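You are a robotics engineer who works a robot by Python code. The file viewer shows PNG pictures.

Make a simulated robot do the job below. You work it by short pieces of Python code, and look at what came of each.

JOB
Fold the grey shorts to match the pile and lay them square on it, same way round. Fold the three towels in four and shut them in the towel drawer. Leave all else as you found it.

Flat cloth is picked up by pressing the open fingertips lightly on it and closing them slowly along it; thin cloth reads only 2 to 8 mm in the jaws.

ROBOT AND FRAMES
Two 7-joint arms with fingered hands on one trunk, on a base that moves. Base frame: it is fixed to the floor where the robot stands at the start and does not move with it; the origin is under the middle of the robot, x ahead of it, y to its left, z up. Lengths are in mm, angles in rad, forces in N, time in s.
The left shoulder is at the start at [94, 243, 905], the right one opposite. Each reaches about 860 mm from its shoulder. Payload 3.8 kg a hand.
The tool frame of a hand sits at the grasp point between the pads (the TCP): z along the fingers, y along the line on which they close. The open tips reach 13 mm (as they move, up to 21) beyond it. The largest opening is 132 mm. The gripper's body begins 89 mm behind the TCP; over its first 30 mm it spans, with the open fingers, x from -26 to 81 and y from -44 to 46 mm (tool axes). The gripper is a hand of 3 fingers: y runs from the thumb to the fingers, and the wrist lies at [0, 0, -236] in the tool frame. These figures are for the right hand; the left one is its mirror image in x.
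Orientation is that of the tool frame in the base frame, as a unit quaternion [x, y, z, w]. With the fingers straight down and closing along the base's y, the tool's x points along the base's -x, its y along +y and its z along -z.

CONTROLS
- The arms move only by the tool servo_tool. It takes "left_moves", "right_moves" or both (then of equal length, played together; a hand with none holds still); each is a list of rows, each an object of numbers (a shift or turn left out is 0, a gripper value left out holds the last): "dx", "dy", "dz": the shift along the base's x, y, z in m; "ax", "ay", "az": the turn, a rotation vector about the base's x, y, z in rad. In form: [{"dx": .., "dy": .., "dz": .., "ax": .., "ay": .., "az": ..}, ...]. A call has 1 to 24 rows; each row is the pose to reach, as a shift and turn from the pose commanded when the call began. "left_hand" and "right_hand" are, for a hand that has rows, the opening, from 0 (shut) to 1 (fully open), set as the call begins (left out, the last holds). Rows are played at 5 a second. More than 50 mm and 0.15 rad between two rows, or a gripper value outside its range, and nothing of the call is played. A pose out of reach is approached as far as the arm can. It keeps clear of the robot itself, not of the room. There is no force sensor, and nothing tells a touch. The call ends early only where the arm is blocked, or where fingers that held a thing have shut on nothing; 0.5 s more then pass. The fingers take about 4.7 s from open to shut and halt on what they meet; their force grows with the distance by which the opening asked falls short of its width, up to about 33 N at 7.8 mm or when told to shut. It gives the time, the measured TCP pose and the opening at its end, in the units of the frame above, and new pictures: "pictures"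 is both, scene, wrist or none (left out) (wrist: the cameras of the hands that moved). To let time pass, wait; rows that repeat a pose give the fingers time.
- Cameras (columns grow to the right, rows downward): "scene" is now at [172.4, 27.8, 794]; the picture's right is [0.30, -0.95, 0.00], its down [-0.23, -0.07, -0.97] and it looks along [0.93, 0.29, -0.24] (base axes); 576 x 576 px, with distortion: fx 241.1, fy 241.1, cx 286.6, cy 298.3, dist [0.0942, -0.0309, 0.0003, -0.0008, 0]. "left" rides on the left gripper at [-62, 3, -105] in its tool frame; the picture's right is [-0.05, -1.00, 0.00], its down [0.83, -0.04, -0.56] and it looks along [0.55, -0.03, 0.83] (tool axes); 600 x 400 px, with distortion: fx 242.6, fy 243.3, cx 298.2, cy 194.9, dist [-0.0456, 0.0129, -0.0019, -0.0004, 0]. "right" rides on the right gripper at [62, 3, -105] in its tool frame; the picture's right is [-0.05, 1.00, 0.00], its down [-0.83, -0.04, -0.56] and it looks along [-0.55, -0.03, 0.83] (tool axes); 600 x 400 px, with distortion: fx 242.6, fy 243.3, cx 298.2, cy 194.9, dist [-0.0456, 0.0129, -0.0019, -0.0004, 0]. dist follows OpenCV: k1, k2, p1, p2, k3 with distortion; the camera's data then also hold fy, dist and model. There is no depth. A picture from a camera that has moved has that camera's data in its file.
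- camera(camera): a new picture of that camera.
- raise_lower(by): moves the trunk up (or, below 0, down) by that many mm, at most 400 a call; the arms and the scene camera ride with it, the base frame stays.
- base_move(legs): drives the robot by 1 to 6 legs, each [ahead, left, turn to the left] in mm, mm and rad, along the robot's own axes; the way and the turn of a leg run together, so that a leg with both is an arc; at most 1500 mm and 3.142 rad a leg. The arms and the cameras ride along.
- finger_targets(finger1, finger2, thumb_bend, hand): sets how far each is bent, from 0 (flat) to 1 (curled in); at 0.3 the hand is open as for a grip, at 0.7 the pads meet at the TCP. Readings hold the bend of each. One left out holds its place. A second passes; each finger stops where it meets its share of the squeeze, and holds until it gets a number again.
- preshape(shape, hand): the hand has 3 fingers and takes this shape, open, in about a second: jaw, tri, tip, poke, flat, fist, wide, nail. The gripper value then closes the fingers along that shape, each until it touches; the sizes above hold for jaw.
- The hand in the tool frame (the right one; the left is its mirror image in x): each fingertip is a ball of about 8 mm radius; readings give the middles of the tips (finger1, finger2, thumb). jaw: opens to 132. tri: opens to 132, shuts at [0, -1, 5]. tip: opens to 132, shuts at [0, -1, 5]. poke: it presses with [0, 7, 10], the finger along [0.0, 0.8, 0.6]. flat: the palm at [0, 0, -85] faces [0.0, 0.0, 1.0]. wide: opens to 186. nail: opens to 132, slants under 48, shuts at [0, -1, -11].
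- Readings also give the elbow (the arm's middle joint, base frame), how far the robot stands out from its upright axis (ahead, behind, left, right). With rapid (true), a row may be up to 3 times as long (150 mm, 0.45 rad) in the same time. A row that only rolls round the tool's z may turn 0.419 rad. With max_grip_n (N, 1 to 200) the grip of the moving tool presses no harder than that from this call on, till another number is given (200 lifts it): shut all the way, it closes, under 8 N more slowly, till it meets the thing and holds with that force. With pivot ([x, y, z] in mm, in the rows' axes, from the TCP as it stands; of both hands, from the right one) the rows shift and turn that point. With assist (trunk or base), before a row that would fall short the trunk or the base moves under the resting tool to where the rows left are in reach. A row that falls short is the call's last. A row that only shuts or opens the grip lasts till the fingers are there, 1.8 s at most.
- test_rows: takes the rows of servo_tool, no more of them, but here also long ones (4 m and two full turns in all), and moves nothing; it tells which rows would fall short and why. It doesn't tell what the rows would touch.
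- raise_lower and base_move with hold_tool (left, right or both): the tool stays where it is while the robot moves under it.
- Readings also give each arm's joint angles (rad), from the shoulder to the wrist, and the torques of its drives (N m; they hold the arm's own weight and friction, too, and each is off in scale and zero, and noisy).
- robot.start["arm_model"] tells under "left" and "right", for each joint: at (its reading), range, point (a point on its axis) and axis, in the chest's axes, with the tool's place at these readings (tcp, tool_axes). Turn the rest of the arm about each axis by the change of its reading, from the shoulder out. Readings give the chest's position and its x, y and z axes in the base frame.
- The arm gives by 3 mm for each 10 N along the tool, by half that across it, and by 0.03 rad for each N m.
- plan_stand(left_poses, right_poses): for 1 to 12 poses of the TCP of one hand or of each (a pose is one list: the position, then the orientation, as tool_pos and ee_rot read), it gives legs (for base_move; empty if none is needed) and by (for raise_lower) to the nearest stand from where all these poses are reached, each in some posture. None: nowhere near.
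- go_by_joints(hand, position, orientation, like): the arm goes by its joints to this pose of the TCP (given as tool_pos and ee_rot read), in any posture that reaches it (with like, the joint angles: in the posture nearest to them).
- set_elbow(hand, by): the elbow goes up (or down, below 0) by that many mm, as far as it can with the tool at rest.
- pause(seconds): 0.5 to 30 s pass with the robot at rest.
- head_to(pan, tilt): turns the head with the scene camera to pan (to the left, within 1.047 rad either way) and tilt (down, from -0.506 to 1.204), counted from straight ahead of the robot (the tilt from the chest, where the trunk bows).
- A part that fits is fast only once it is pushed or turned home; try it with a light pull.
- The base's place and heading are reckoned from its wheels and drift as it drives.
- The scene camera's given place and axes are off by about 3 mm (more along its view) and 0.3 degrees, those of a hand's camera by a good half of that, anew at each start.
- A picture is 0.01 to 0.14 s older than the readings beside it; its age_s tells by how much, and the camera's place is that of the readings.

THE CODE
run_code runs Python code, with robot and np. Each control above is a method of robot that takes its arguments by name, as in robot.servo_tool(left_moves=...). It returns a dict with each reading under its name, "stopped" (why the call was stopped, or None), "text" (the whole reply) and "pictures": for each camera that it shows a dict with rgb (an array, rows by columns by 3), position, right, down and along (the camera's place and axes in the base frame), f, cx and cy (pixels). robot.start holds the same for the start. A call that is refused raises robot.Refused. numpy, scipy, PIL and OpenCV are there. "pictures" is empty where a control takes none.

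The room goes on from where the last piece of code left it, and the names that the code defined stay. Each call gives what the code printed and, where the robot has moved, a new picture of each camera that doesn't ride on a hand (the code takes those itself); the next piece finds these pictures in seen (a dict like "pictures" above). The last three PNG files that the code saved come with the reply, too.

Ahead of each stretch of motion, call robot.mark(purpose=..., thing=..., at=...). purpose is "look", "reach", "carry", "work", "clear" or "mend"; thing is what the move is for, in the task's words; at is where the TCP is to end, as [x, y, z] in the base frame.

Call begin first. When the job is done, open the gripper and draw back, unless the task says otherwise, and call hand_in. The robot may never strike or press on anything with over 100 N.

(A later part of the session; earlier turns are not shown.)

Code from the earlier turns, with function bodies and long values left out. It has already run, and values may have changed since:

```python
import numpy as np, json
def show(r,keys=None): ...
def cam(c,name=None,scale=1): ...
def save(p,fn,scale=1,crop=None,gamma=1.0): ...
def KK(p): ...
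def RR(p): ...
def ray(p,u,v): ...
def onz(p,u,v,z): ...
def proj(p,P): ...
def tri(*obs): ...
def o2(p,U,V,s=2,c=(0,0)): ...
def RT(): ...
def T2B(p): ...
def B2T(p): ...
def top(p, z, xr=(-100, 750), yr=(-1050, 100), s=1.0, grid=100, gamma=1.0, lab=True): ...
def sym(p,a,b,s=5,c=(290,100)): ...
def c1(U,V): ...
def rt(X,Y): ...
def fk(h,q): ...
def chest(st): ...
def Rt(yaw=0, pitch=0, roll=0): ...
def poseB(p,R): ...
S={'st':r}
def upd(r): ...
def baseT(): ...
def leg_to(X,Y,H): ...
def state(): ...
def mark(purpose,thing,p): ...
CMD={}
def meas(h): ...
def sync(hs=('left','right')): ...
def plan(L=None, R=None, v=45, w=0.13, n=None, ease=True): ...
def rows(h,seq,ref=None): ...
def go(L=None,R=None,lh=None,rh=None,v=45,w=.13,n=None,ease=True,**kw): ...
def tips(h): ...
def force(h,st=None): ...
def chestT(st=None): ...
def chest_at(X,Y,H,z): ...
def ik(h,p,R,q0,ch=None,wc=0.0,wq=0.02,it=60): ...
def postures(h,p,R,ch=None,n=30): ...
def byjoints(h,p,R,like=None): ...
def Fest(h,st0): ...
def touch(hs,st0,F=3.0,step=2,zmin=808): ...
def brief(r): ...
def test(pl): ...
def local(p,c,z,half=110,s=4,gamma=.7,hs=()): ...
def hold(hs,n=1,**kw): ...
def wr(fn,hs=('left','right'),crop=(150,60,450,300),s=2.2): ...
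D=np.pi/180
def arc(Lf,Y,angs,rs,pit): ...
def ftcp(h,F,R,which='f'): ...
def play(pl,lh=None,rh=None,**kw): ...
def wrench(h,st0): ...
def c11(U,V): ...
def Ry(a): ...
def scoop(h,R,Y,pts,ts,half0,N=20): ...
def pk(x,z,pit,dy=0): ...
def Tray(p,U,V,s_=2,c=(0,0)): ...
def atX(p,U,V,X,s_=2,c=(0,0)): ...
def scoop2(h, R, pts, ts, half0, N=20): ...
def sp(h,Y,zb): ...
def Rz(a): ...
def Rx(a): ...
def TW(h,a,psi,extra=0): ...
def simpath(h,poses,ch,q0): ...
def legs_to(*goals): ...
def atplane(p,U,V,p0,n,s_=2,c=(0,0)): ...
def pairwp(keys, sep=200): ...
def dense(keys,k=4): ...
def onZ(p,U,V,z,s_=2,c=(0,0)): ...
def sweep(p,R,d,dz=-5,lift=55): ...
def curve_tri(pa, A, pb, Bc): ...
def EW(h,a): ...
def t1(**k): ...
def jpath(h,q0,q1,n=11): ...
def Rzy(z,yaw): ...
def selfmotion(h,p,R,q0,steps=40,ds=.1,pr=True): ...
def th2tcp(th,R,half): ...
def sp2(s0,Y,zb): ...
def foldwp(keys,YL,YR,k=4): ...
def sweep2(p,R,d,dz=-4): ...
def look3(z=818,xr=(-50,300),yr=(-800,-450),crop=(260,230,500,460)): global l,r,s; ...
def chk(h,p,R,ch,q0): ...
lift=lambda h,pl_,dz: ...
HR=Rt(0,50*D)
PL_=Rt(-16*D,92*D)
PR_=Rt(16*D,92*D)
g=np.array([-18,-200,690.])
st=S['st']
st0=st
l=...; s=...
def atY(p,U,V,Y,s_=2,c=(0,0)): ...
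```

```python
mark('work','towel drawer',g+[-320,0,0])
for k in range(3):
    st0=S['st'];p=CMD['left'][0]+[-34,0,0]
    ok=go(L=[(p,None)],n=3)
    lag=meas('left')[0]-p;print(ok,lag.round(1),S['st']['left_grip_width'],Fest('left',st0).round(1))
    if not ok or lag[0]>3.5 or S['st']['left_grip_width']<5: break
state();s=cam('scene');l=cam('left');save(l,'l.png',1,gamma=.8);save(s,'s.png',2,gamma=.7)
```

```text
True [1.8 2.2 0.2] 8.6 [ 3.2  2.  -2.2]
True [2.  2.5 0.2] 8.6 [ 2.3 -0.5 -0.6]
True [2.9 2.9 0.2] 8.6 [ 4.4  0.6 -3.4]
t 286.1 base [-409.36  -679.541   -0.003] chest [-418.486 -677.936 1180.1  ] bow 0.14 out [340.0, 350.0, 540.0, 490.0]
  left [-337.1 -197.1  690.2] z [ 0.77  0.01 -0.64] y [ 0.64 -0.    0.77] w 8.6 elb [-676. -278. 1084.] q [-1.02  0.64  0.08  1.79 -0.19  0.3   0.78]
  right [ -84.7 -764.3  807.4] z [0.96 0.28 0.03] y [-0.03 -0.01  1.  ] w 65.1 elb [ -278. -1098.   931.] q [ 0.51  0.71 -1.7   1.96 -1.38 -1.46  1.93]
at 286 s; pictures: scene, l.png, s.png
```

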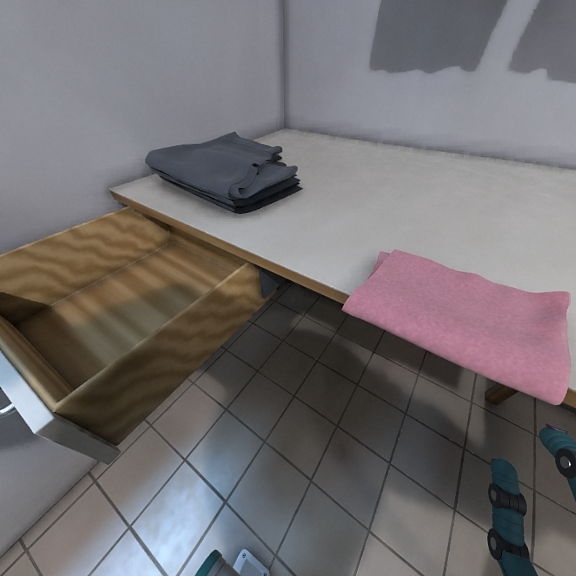

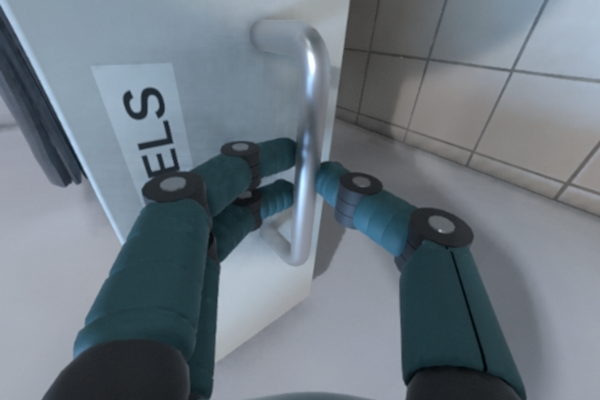

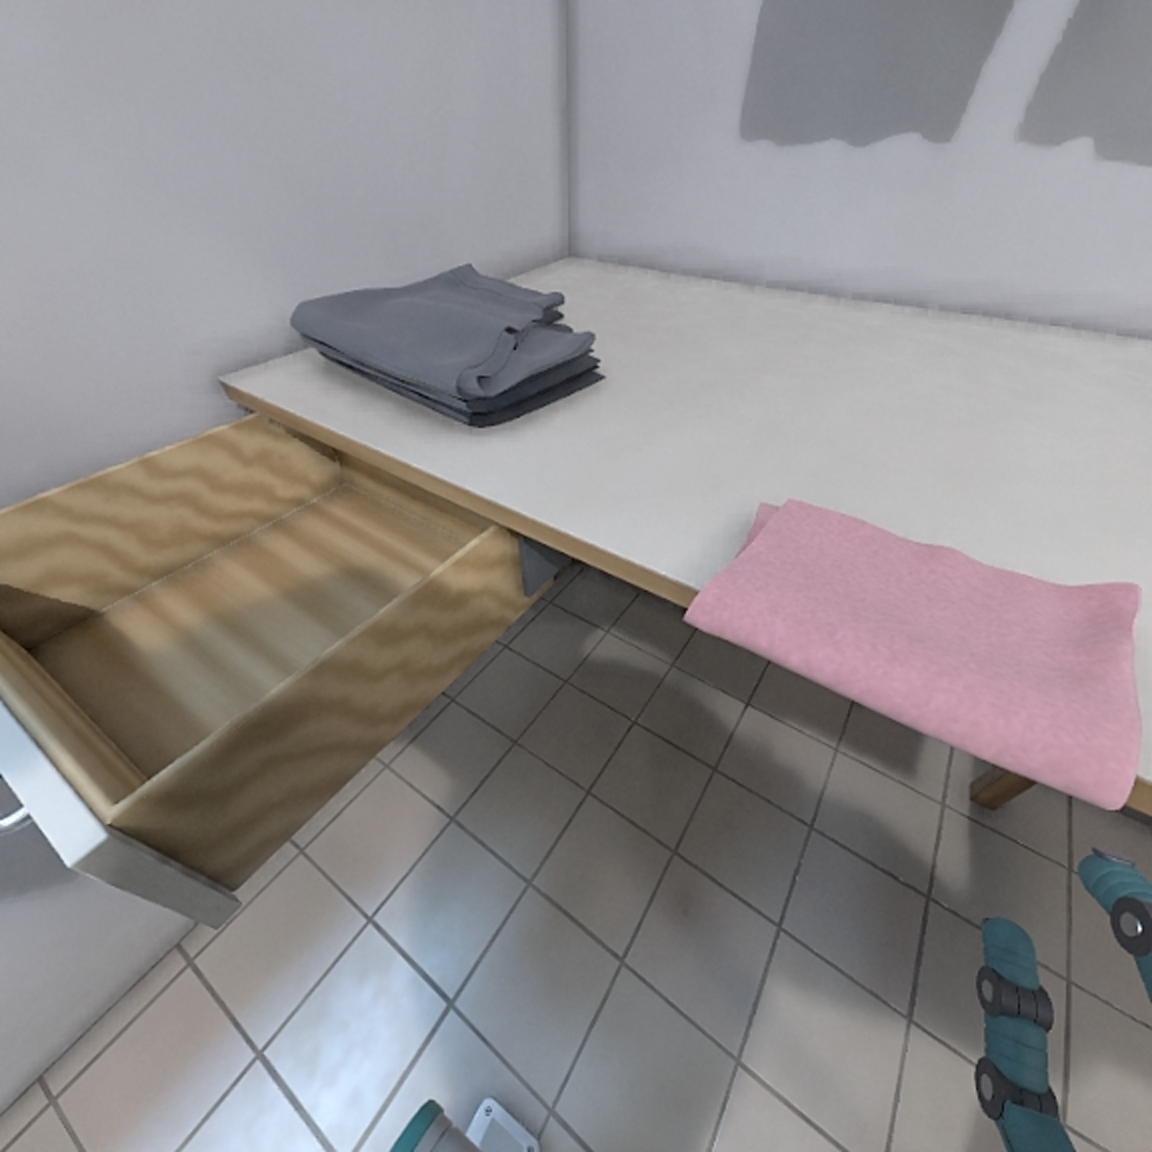

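```python
print('back corner',onZ(s,343,483,645).round(),'front inner',onZ(s,108,815,767).round(),onZ(s,33,650,645).round())
sync(['left'])
p=CMD['left'][0]
pl0={'left':[(p,HR),(p+[-2,0,2],HR)]}
Lw=[(p+[-28,0,25],HR),((-362,-225,790),HR),((-300,-330,850),Rt(-5*D,55*D)),((-170,-510,850),Rt(-12*D,75*D)),((-85,-598,808),PL_)]
pl=t1(L=Lw)
if pl:
    mark('clear','towel drawer',p+[-28,0,25])
    play(pl0,lh=.3)
    mark('reach','pink towel',(-85,-598,808))
    print(play(pl,lh=.5));state()
    s=cam('scene');l=cam('left');r=cam('right');save(l,'l.png',2,gamma=.8);save(r,'r.png',2,gamma=.8);save(s,'s.png',2,gamma=.8)
```

```text
back corner [ 87. -14. 645.] front inner [-280. -372.  767.] [-269.  -24.  645.]
15 left hand would fall short: row 8, 9, 10, 11, 12, 13 (row 8: the arm would meet the robot's body; short by 32.0 mm and 0.052 rad; another po
at 286 s; pictures: scene
```

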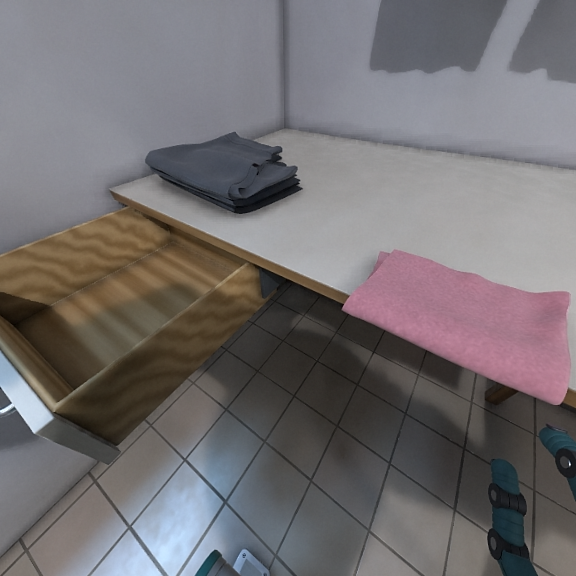

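```python
pl=None
for Lw in ([(p+[-28,0,25],HR),((-355,-205,800),Rt(-5*D,55*D)),((-250,-280,855),Rt(-20*D,65*D)),((-125,-480,850),Rt(-25*D,82*D)),((-85,-598,808),PL_)],
           [(p+[-28,0,25],HR),((-355,-205,800),Rt(-10*D,55*D)),((-230,-260,860),Rt(-25*D,70*D)),((-100,-450,855),Rt(-25*D,85*D)),((-85,-598,808),PL_)]):
    pl=t1(L=Lw)
    if pl: break
if pl:
    mark('clear','towel drawer',p+[-28,0,25])
    play(pl0,lh=.3)
    mark('reach','pink towel',(-85,-598,808))
    print(play(pl,lh=.5));state()
    s=cam('scene');l=cam('left');r=cam('right');save(l,'l.png',2,gamma=.8);save(r,'r.png',2,gamma=.8);save(s,'s.png',2,gamma=.8)
```

```text
17 OK
True
t 293.6 base [-409.36  -679.541   -0.003] chest [-419.587 -678.423 1180.7  ] bow 0.14 out [340.0, 280.0, 460.0, 490.0]
  left [ -88.  -601.1  807.8] z [ 0.96 -0.28  0.03] y [-0.03  0.01  1.  ] w 65.5 elb [-458. -289.  895.] q [-0.1   0.55 -1.01  1.94  1.38  0.8  -1.22]
  right [ -84.6 -764.7  808.3] z [0.96 0.28 0.03] y [-0.03 -0.01  1.  ] w 65.1 elb [ -278. -1097.   932.] q [ 0.5   0.71 -1.7   1.95 -1.38 -1.46  1.94]
at 294 s; pictures: scene, l.png, r.png, s.png
```

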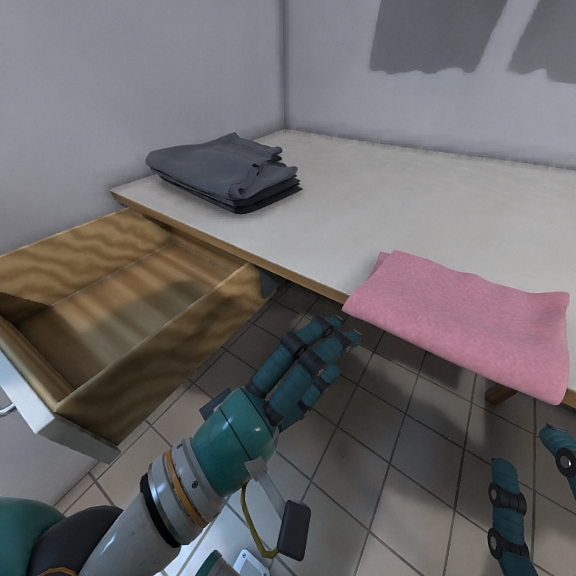

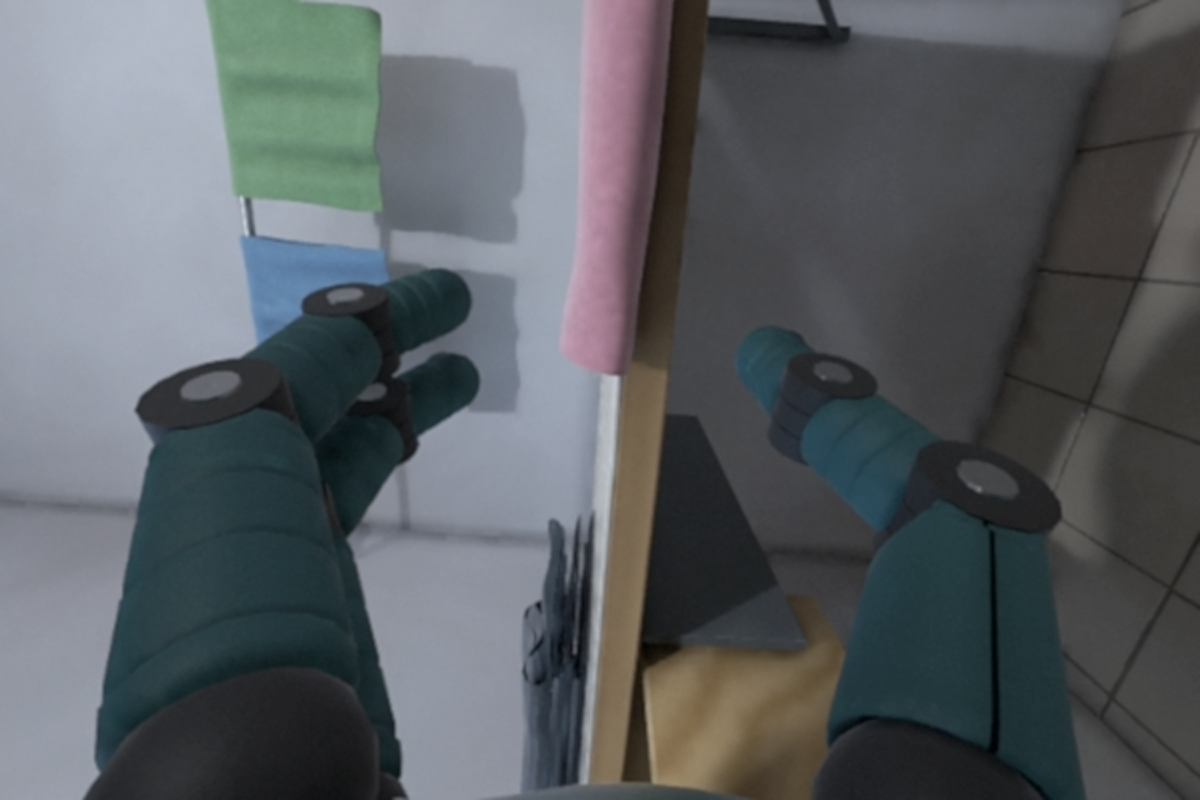

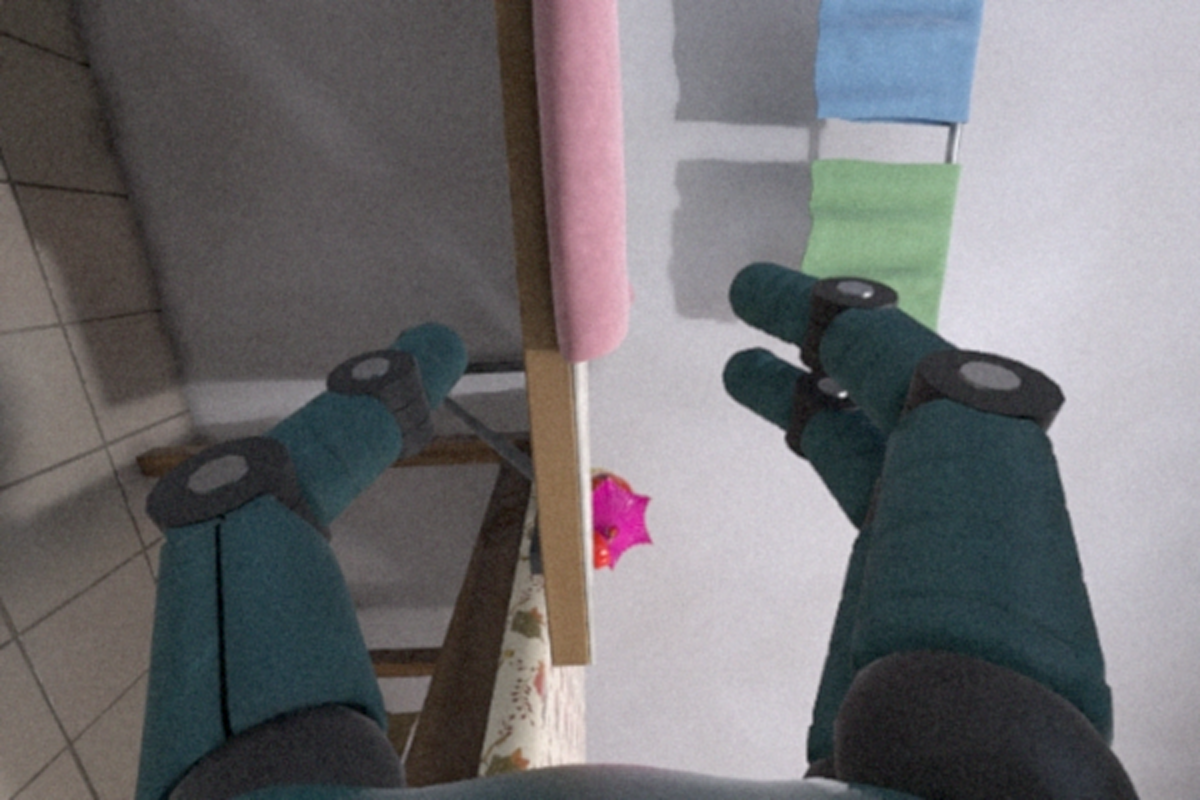

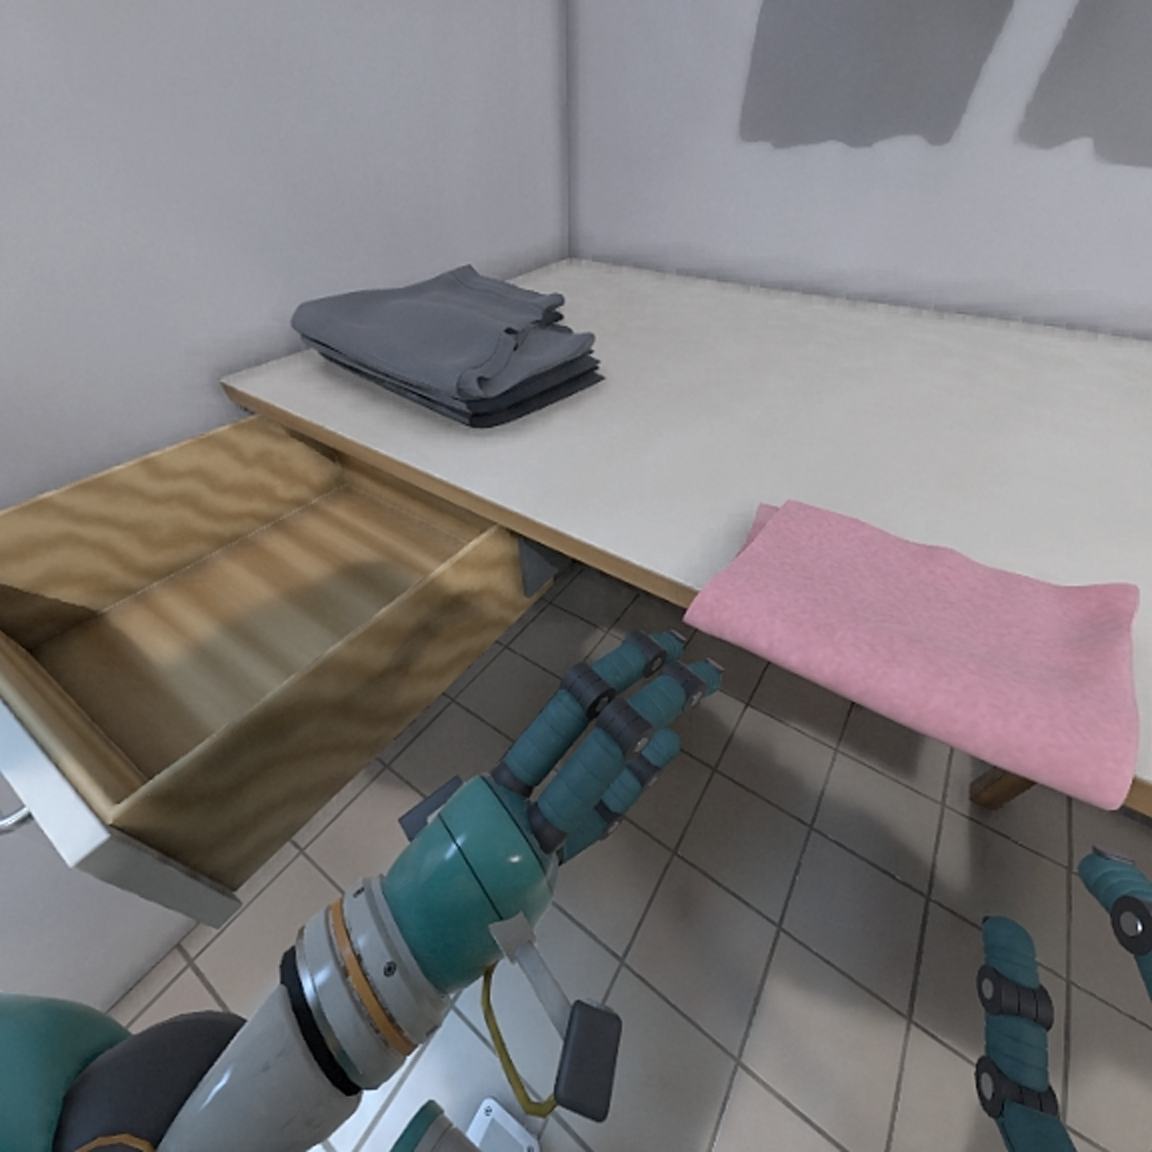

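```python
sync()
gL,gR=np.array([-1,-610,806.]),np.array([-1,-747,806.])
pa=plan(L=[(gL,PL_)],R=[(gR,PR_)],v=24)
pl={h:pa[h]+[pa[h][-1]]*7 for h in pa}
t_=test(pl)
def PW(h,a): return Ry(a*D)@(PL_ if h=='left' else PR_)
if 'every row' in t_['text']:
    mark('reach','pink towel',gL)
    print(play(pl,lh=0,rh=0,max_grip_n=28));print(S['st']['left_grip_width'],S['st']['right_grip_width'])
    wr('w0.png',crop=(100,0,500,330),s=1.6)
    pl=t1(L=[(gL+[-4,0,35],PW('left',8)),(gL+[-25,0,115],PW('left',35))],R=[(gR+[-4,0,35],PW('right',8)),(gR+[-25,0,115],PW('right',35))],v=22)
    if pl:
        mark('carry','pink towel',gL+[-25,0,115])
        print(play(pl));state()
        s=cam('scene');save(s,'s.png',2,gamma=.8);wr('w.png',crop=(0,0,600,400),s=1.5)
```

```text
12 rows: every row is in reach
True
3.8 2.1
7 left hand would fall short: row 6, 7 (row 6: joint 4, 5 at its end (1 is at the shoulder); short by 4.0 mm and 0.017 rad; another posture of
at 297 s; pictures: scene, w0.png
```

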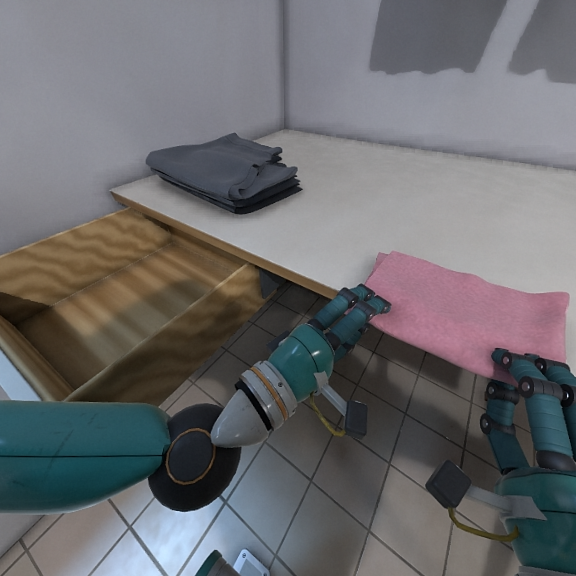

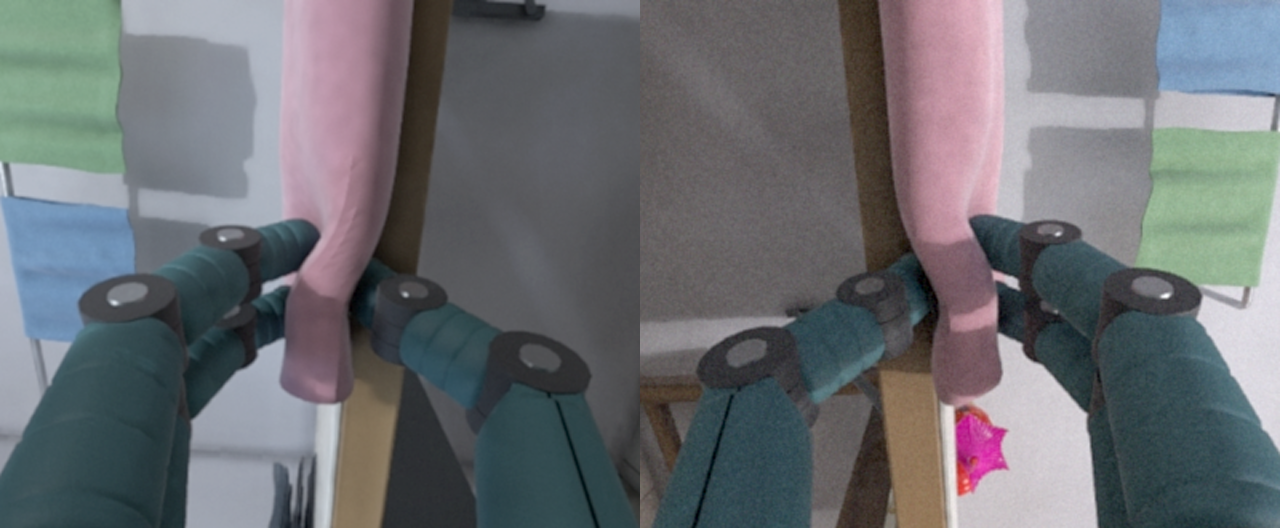

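```python
pl=t1(L=[(gL+[-2,0,40],PL_),(gL+[-5,0,125],PL_)],R=[(gR+[-2,0,40],PR_),(gR+[-5,0,125],PR_)],v=24)
if pl:
    mark('carry','pink towel',gL+[-5,0,125])
    print(play(pl));state()
    s=cam('scene');save(s,'s.png',2,gamma=.8);wr('w.png',crop=(0,0,600,400),s=1.5)
for b in((-500,-600,.5,1137),(-490,-610,.45,1137),(-510,-580,.45,1137)):
    ch=chest_at(*b);print(b)
    for X,z,a in((-100,800,40),(-30,668,47),(-190,668,80)):
        chk('left',(X,-128,z),PW('left',a),ch,[1.,.39,-.51,1.32,.84,-1.56,.78]);chk('right',(X,-265,z),PW('right',a),ch,[1.35,.65,-1.25,1.3,1.39,-1.11,.99])
```

```text
7 OK
True
t 298.5 base [-409.327 -679.636   -0.003] chest [-419.271 -678.419 1180.6  ] bow 0.14 out [420.0, 280.0, 460.0, 500.0]
  left [  -5.8 -609.9  931.5] z [ 0.96 -0.28  0.04] y [-0.04  0.01  1.  ] w 4.2 elb [-397. -296.  885.] q [ 0.07  0.52 -0.84  2.25  2.04  0.74 -1.86]
  right [  -6.  -747.1  931.7] z [0.96 0.27 0.03] y [-0.03 -0.01  1.  ] w 2.5 elb [ -214. -1106.   978.] q [ 0.72  0.79 -1.51  2.27 -1.03 -1.42  1.68]
(-500, -600, 0.5, 1137)
   left err 0 margin 0.91 q [ 0.6   0.83 -0.27  1.6   1.37 -0.86 -0.41] elb [-572. -120.  926.] sh-wr 474
   right err 0 margin 0.46 q [ 1.75  0.1  -1.78  1.46  0.58 -1.55  2.38] elb [-131. -549. 1080.] sh-wr 503
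   left err 0 margin 0.89 q [ 0.86  0.54 -0.4   0.92  1.41 -0.81 -0.77] elb [-458. -168.  911.] sh-wr 581
   right err 0 margin 0.47 q [ 1.32  0.07 -1.51  0.99  0.22 -1.19  2.06] elb [-155. -597.  959.] sh-wr 574
   left err 0 margin 0.64 q [ 0.73  0.76 -0.43  1.35  1.16 -1.37 -0.21] elb [-527. -128.  924.] sh-wr 521
   right err 0 margin 0.52 q [ 1.34  0.11 -1.43  1.29  0.72 -1.2   2.08] elb [-141. -602.  968.] sh-wr 531
(-490, -610, 0.45, 1137)
   left err 0 margin 0.87 q [ 0.5   0.9  -0.21  1.64  1.42 -0.83 -0.42] elb [-573. -120.  934.] sh-wr 466
   right err 0 margin 0.42 q [ 1.7   0.01 -1.7   1.37  0.51 -1.56  2.28] elb [-139. -565. 1060.] sh-wr 518
   left err 0 margin 0.98 q [ 0.78  0.62 -0.37  1.01  1.44 -0.8  -0.74] elb [-461. -164.  908.] sh-wr 571
   right err 0 margin 0.36 q [ 1.35 -0.04 -1.54  0.87  0.25 -1.14  2.05] elb [-170. -596.  963.] sh-wr 587
   left err 0 margin 0.66 q [ 0.64  0.83 -0.37  1.4   1.2  -1.35 -0.21] elb [-527. -127.  928.] sh-wr 512
   right err 0 margin 0.42 q [ 1.4   0.02 -1.49  1.19  0.78 -1.15  2.07] elb [-149. -602.  979.] sh-wr 546
(-510, -580, 0.45, 1137)
   left err 0 margin 0.83 q [ 0.55  0.87 -0.28  1.68  1.32 -0.81 -0.31] elb [-576.  -94.  929.] sh-wr 458
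   right err 0 margin 0.45 q [ 1.72  0.12 -1.75  1.5   0.53 -1.56  2.35] elb [-133. -555. 1073.] sh-wr 494
   left err 0 margin 0.99 q [ 0.8   0.58 -0.42  1.03  1.37 -0.76 -0.65] elb [-468. -143.  906.] sh-wr 569
   right err 0 margin 0.49 q [ 1.31  0.08 -1.5   1.03  0.2  -1.17  2.03] elb [-163. -599.  956.] sh-wr 569
   left err 0 margin 0.66 q [ 0.67  0.78 -0.41  1.43  1.15 -1.35 -0.13] elb [-532. -106.  921.] sh-wr 507
   right err 0 margin 0.53 q [ 1.33  0.13 -1.43  1.33  0.72 -1.2   2.05] elb [-149. -605.  967.] sh-wr 525
at 300 s; pictures: scene, s.png, w.png
```

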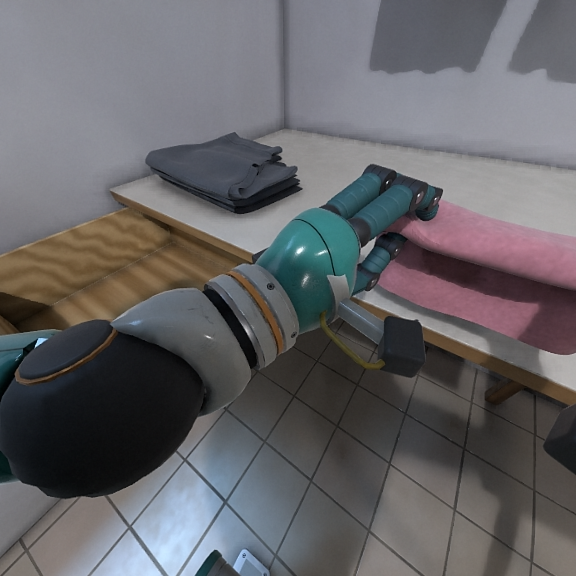

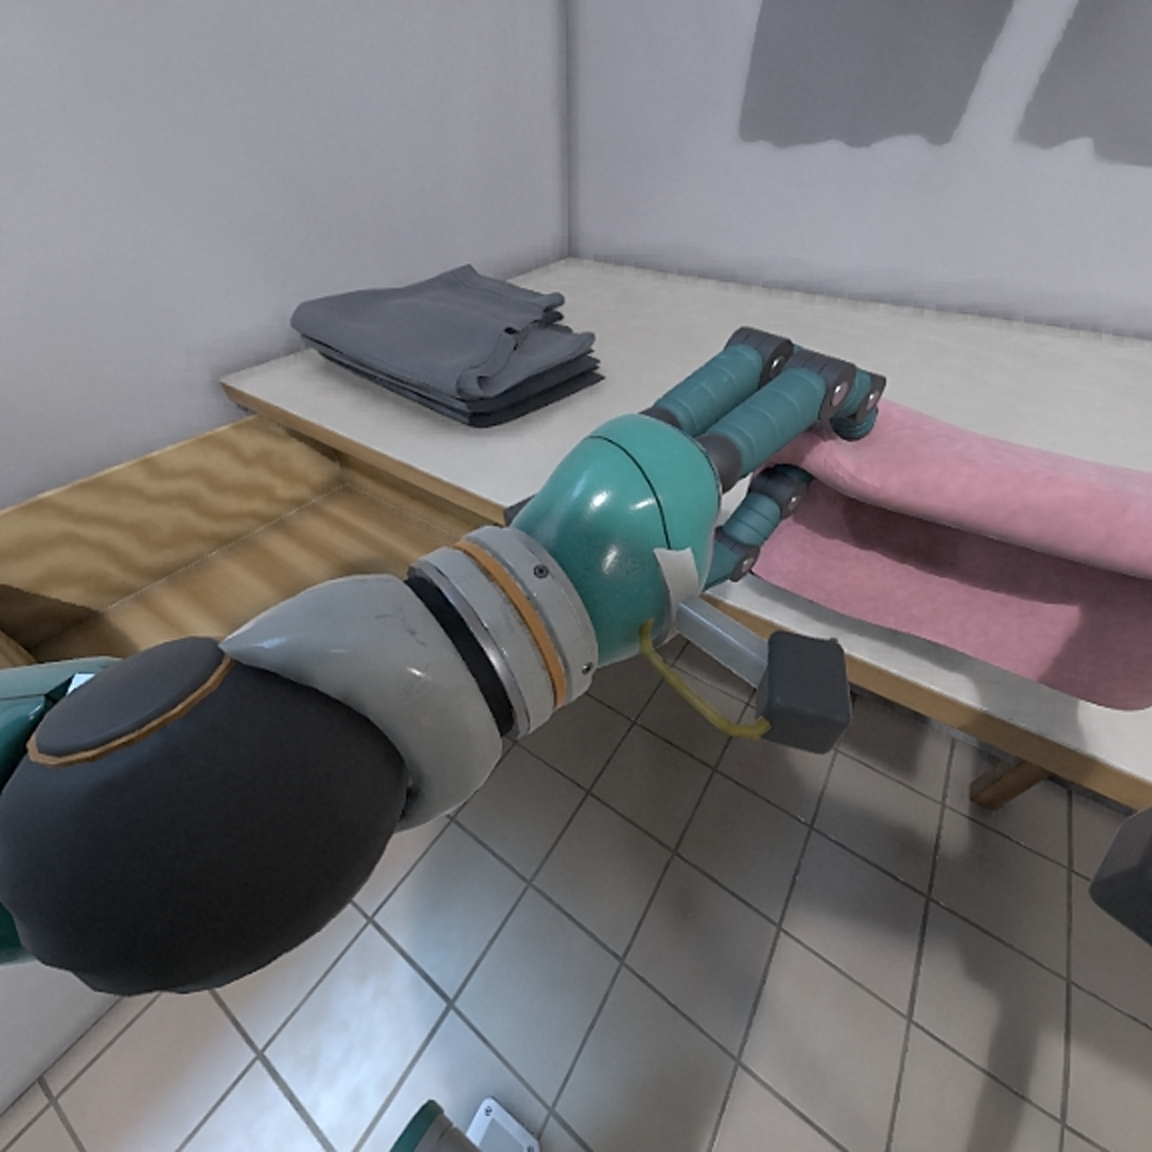

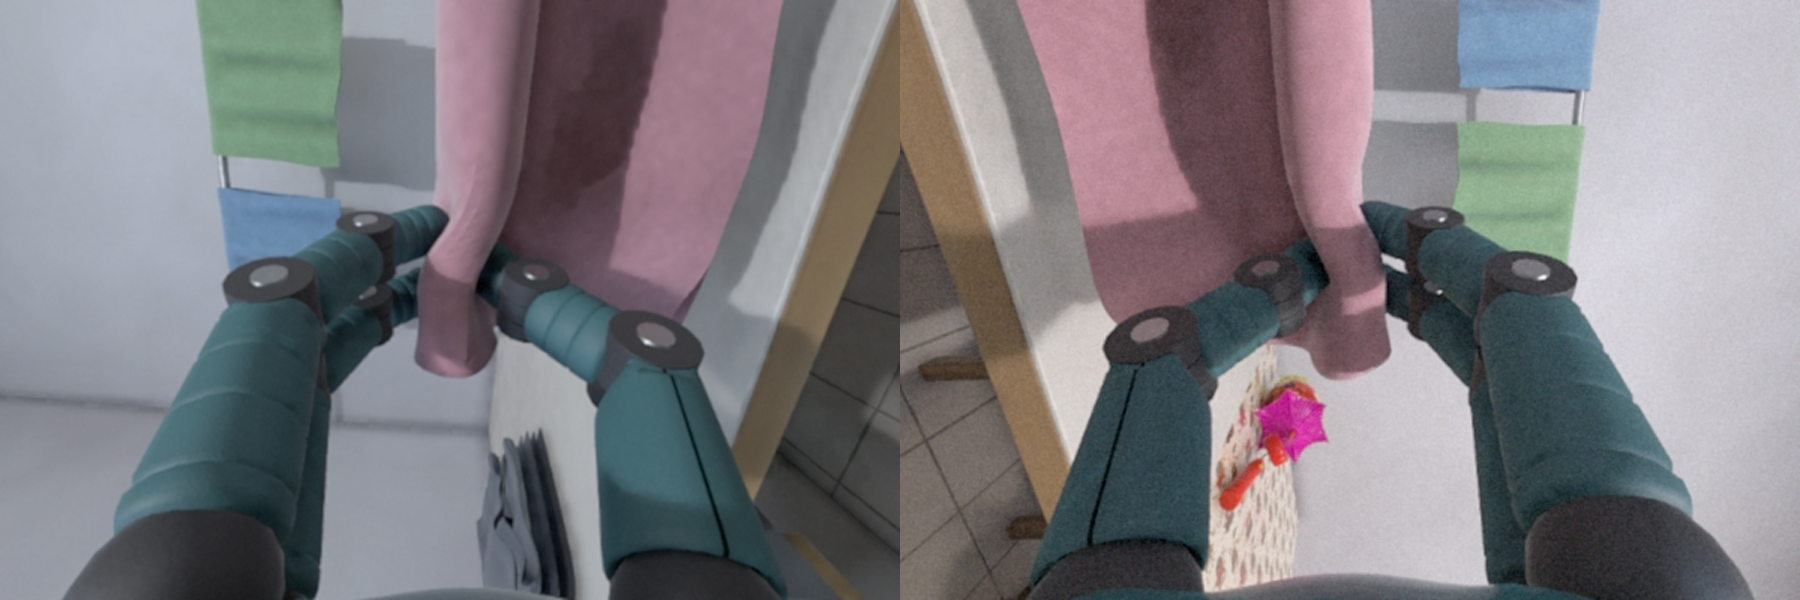

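```python
mark('carry','pink towel',(-185,-340,886))
upd(robot.base_move(legs=legs_to((-505,-595,0.48)))); upd(robot.raise_lower(by=-45)); sync(); state()
s=cam('scene');save(s,'s.png',2,gamma=.8)
def pkwp(keys,sep=137,k=3):
    L=[];R=[]
    for cx,cy,z,psi,a in dense(keys,k):
        u=Rz(psi*D)@[0,1,0];c=np.array([cx,cy,z],float)
        L.append((c+u*sep/2,Rz(psi*D)@PW('left',a)));R.append((c-u*sep/2,Rz(psi*D)@PW('right',a)))
    return L,R
c0=(CMD['left'][0]+CMD['right'][0])/2;d=CMD['left'][0]-CMD['right'][0];psi0=np.degrees(np.arctan2(-d[0],d[1]));print(c0,psi0)
k0=(*c0,psi0,0)
for ks in([k0,(-110,-260,885,8,10),(-90,-197,830,0,35),(-70,-197,760,0,45)],
          [k0,(-110,-260,885,8,-15),(-90,-197,865,0,-5),(-70,-197,760,0,45)],
          [k0,(-120,-280,880,8,-25),(-90,-197,870,0,-20),(-70,-197,760,0,45)]):
    L,R=pkwp(ks);t1(L=L,R=R)
```

```text
t 302.5 base [-502.129 -593.965    0.476] chest [-484.07  -585.602 1136.3  ] bow 0.33 out [420.0, 280.0, 480.0, 440.0]
  left [-178.2 -350.   887. ] z [0.98 0.19 0.03] y [-0.03 -0.01  1.  ] w 4.2 elb [-648. -217.  848.] q [ 0.24  0.61 -0.92  2.33  1.96  0.87 -1.82]
  right [-114.4 -472.9  887.3] z [0.73 0.68 0.03] y [-0.02 -0.02  1.  ] w 2.7 elb [-349. -923.  833.] q [ 0.06  0.44 -0.75  2.32 -1.15 -0.65  1.18]
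[-146.301 -411.424  887.15 ] 27.42611554611174
11 OK
14 OK
17 OK
at 303 s; pictures: scene, s.png
```

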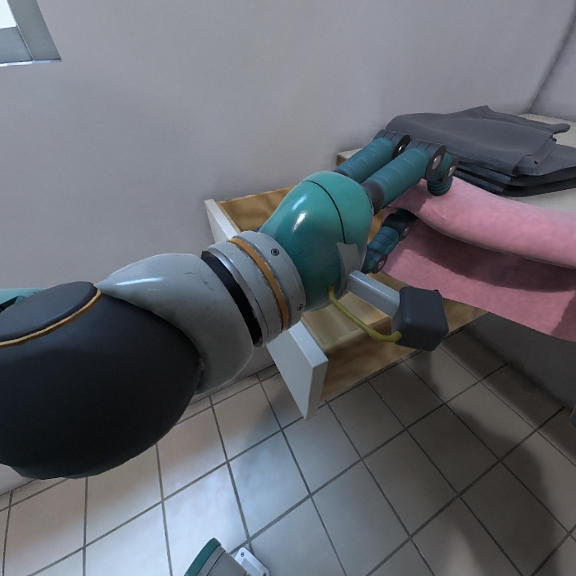

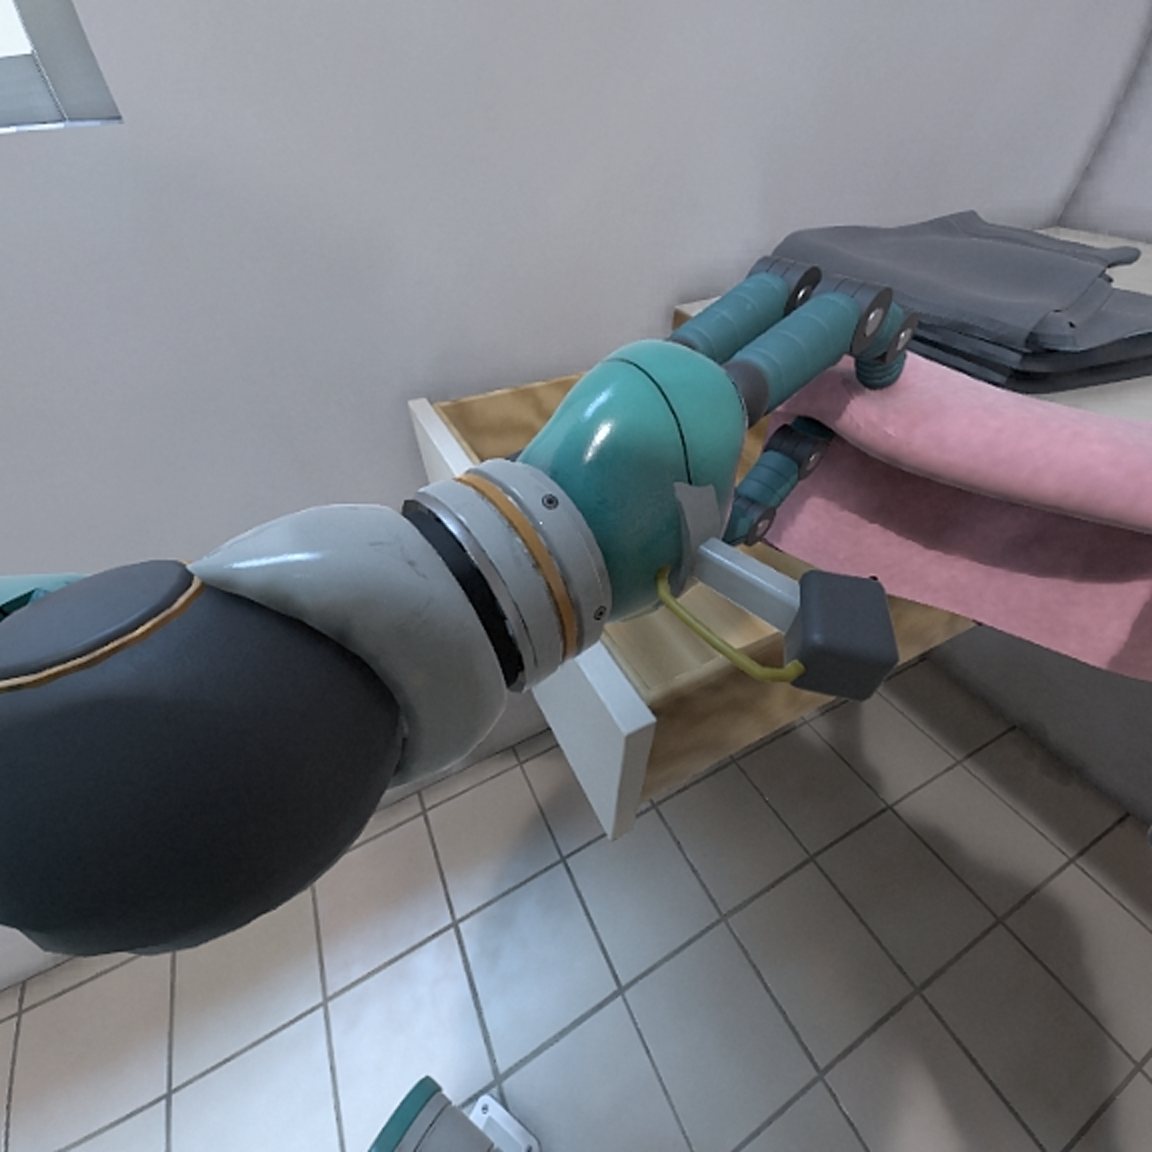

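```python
def PW2(h,a,sp): return Ry(a*D)@Rt((-sp if h=='left' else sp)*D,92*D)
def pkwp(keys,sep=137,k=3):
    L=[];R=[]
    for cx,cy,z,psi,a,sp in dense(keys,k):
        u=Rz(psi*D)@[0,1,0];c=np.array([cx,cy,z],float)
        L.append((c+u*sep/2,Rz(psi*D)@PW2('left',a,sp)));R.append((c-u*sep/2,Rz(psi*D)@PW2('right',a,sp)))
    return L,R
k0=(*c0,psi0,0,16)
kC=[k0,(-110,-265,890,8,10,15),(-70,-202,860,0,33,13),(-52,-200,795,0,44,12)]
kP=[(-50,-200,755,0,46,12),(-70,-200,725,0,53,12),(-105,-200,695,0,64,12),(-125,-200,678,0,72,12),(-160,-200,678,0,72,12)]
L,R=pkwp(kC+kP)
if t1(L=L,R=R):
    L,R=pkwp(kC);pl=plan(L,R,v=32,w=.11)
    mark('carry','pink towel',L[-1][0])
    print(play(pl));state()
    s=cam('scene');save(s,'s.png',2,gamma=.8);wr('w.png',crop=(0,0,600,400),s=1.5)
```

```text
15 OK
True
t 307.1 base [-502.129 -593.965    0.476] chest [-484.165 -585.635 1136.2  ] bow 0.33 out [640.0, 280.0, 540.0, 320.0]
  left [ -52.5 -132.3  794.8] z [ 0.73 -0.21 -0.65] y [0.67 0.01 0.75] w 3.4 elb [-451.  -48. 1142.] q [ 1.63  1.21 -1.88  1.63  2.88  0.   -1.09]
  right [ -53.2 -268.4  793.7] z [ 0.73  0.21 -0.65] y [ 0.67 -0.01  0.74] w 2.3 elb [-267. -603.  873.] q [ 0.89 -0.23 -0.63  1.39 -0.61 -1.52  1.24]
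at 308 s; pictures: scene, s.png, w.png
```

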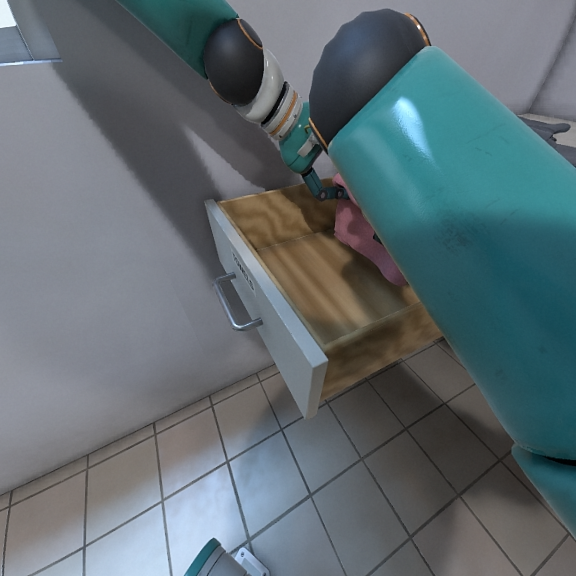

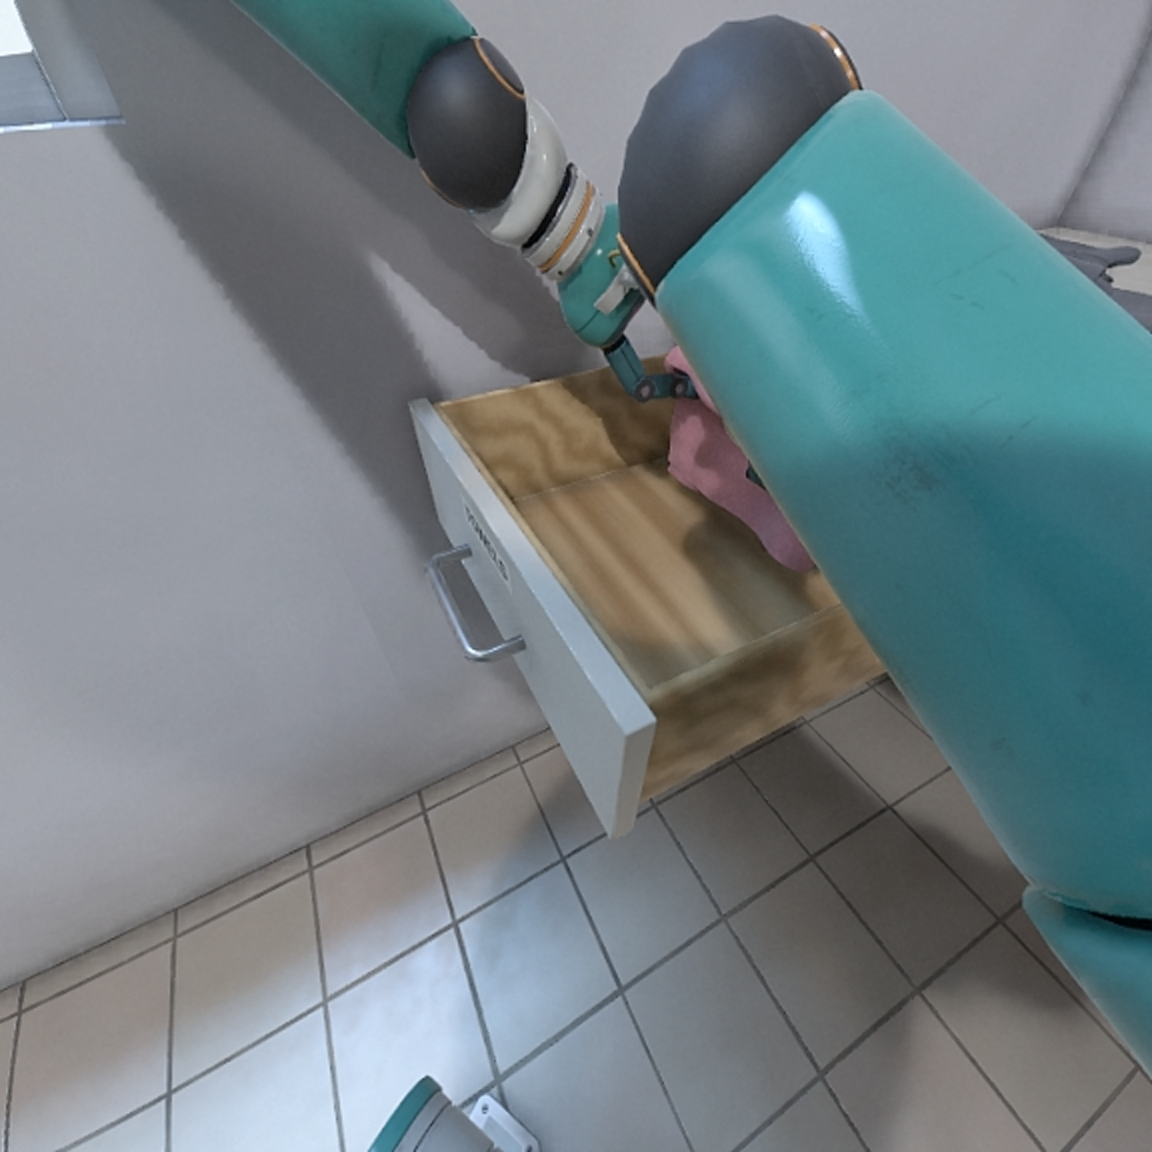

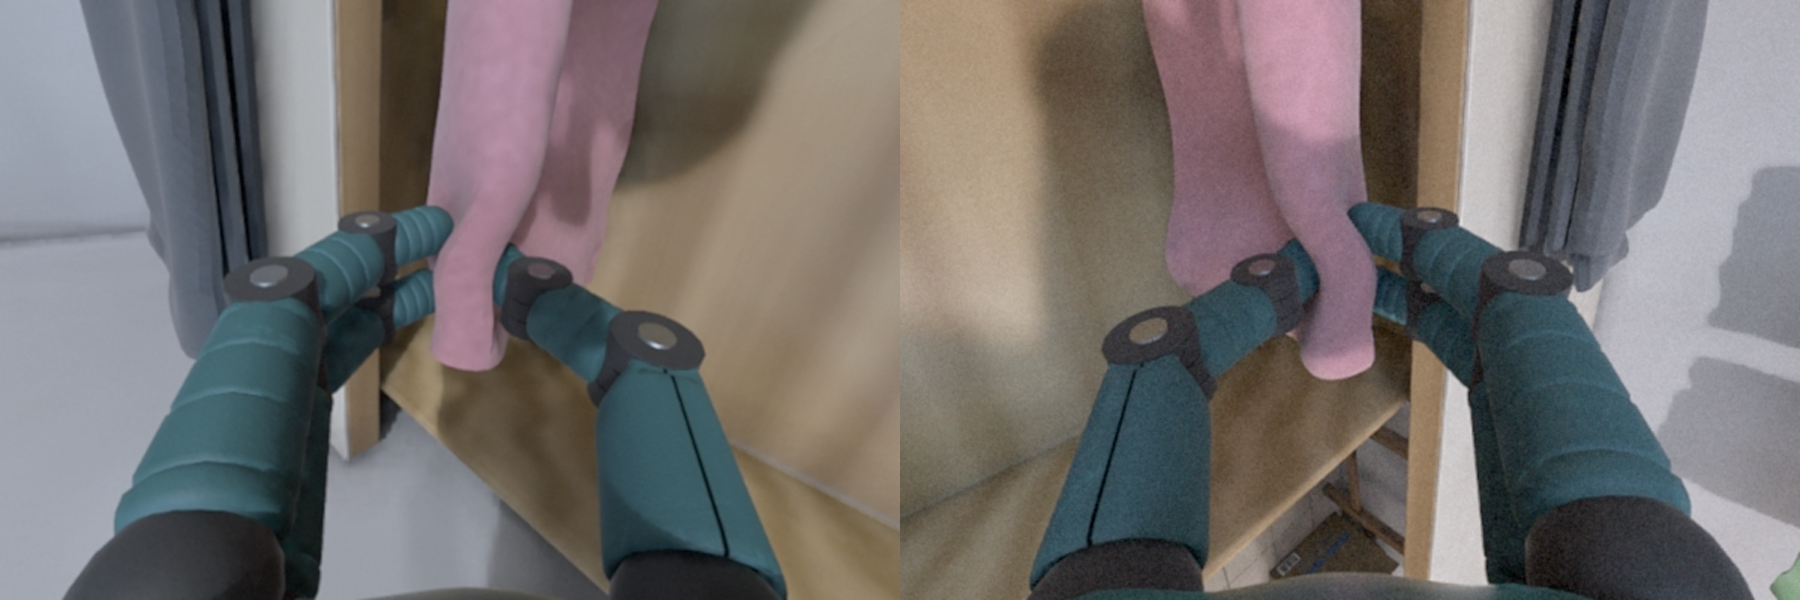

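```python
l=cam('left');r=cam('right')
a=[onZ(l,U,V,767,1.5) for U,V in((388,390),(608,585))];b_=[onZ(r,U-900,V,767,1.5) for U,V in((1408,402),(1205,585))]
print(np.round(a),np.round(b_));yc=(a[1][1]+b_[1][1])/2;print(yc)
print('floor',onZ(l,898,528,645,1.5).round(),onZ(r,2,515,645,1.5).round())
X,e=tri(o2(s,800,570),o2(r,1178-900,278,1.5));print('low right corner',B2T(X).round(),e)
kP=[(-52,-200,795,0,44,12),(-50,yc,755,0,46,12),(-70,yc,725,0,53,12),(-105,yc,695,0,64,12),(-125,yc,678,0,72,12)]
L,R=pkwp(kP);pl=t1(L=L,R=R,v=16,w=.09)
if pl and abs(yc+200)<15:
    mark('carry','pink towel',L[-1][0])
    print(play(pl));state()
    s=cam('scene');save(s,'s.png',2,gamma=.7);wr('w.png',crop=(0,0,600,400),s=1.5)
```

```text
[[  26.  -27.  767.]
 [-120.  -23.  767.]] [[  23. -383.  767.]
 [-117. -385.  767.]]
-203.77665943913124
floor [-199.  -25.  645.] [-198. -370.  645.]
low right corner [ -63. -292.  690.] [array([-5.5,  1. ]), array([10.6,  4.4])]
11 OK
True
t 310.6 base [-502.129 -593.965    0.476] chest [-484.07  -585.602 1136.   ] bow 0.33 out [590.0, 280.0, 490.0, 320.0]
  left [-125.5 -135.9  677.3] z [ 0.34 -0.21 -0.92] y [0.94 0.01 0.34] w 3.1 elb [-387.  -77. 1131.] q [ 1.72  0.99 -2.19  1.44  2.3  -0.28 -0.26]
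  right [-125.9 -271.6  676.9] z [ 0.34  0.21 -0.92] y [ 0.94 -0.01  0.34] w 2.1 elb [-273. -611.  866.] q [ 0.84 -0.23 -0.58  1.25 -0.19 -1.48  1.31]
at 311 s; pictures: scene, s.png, w.png
```

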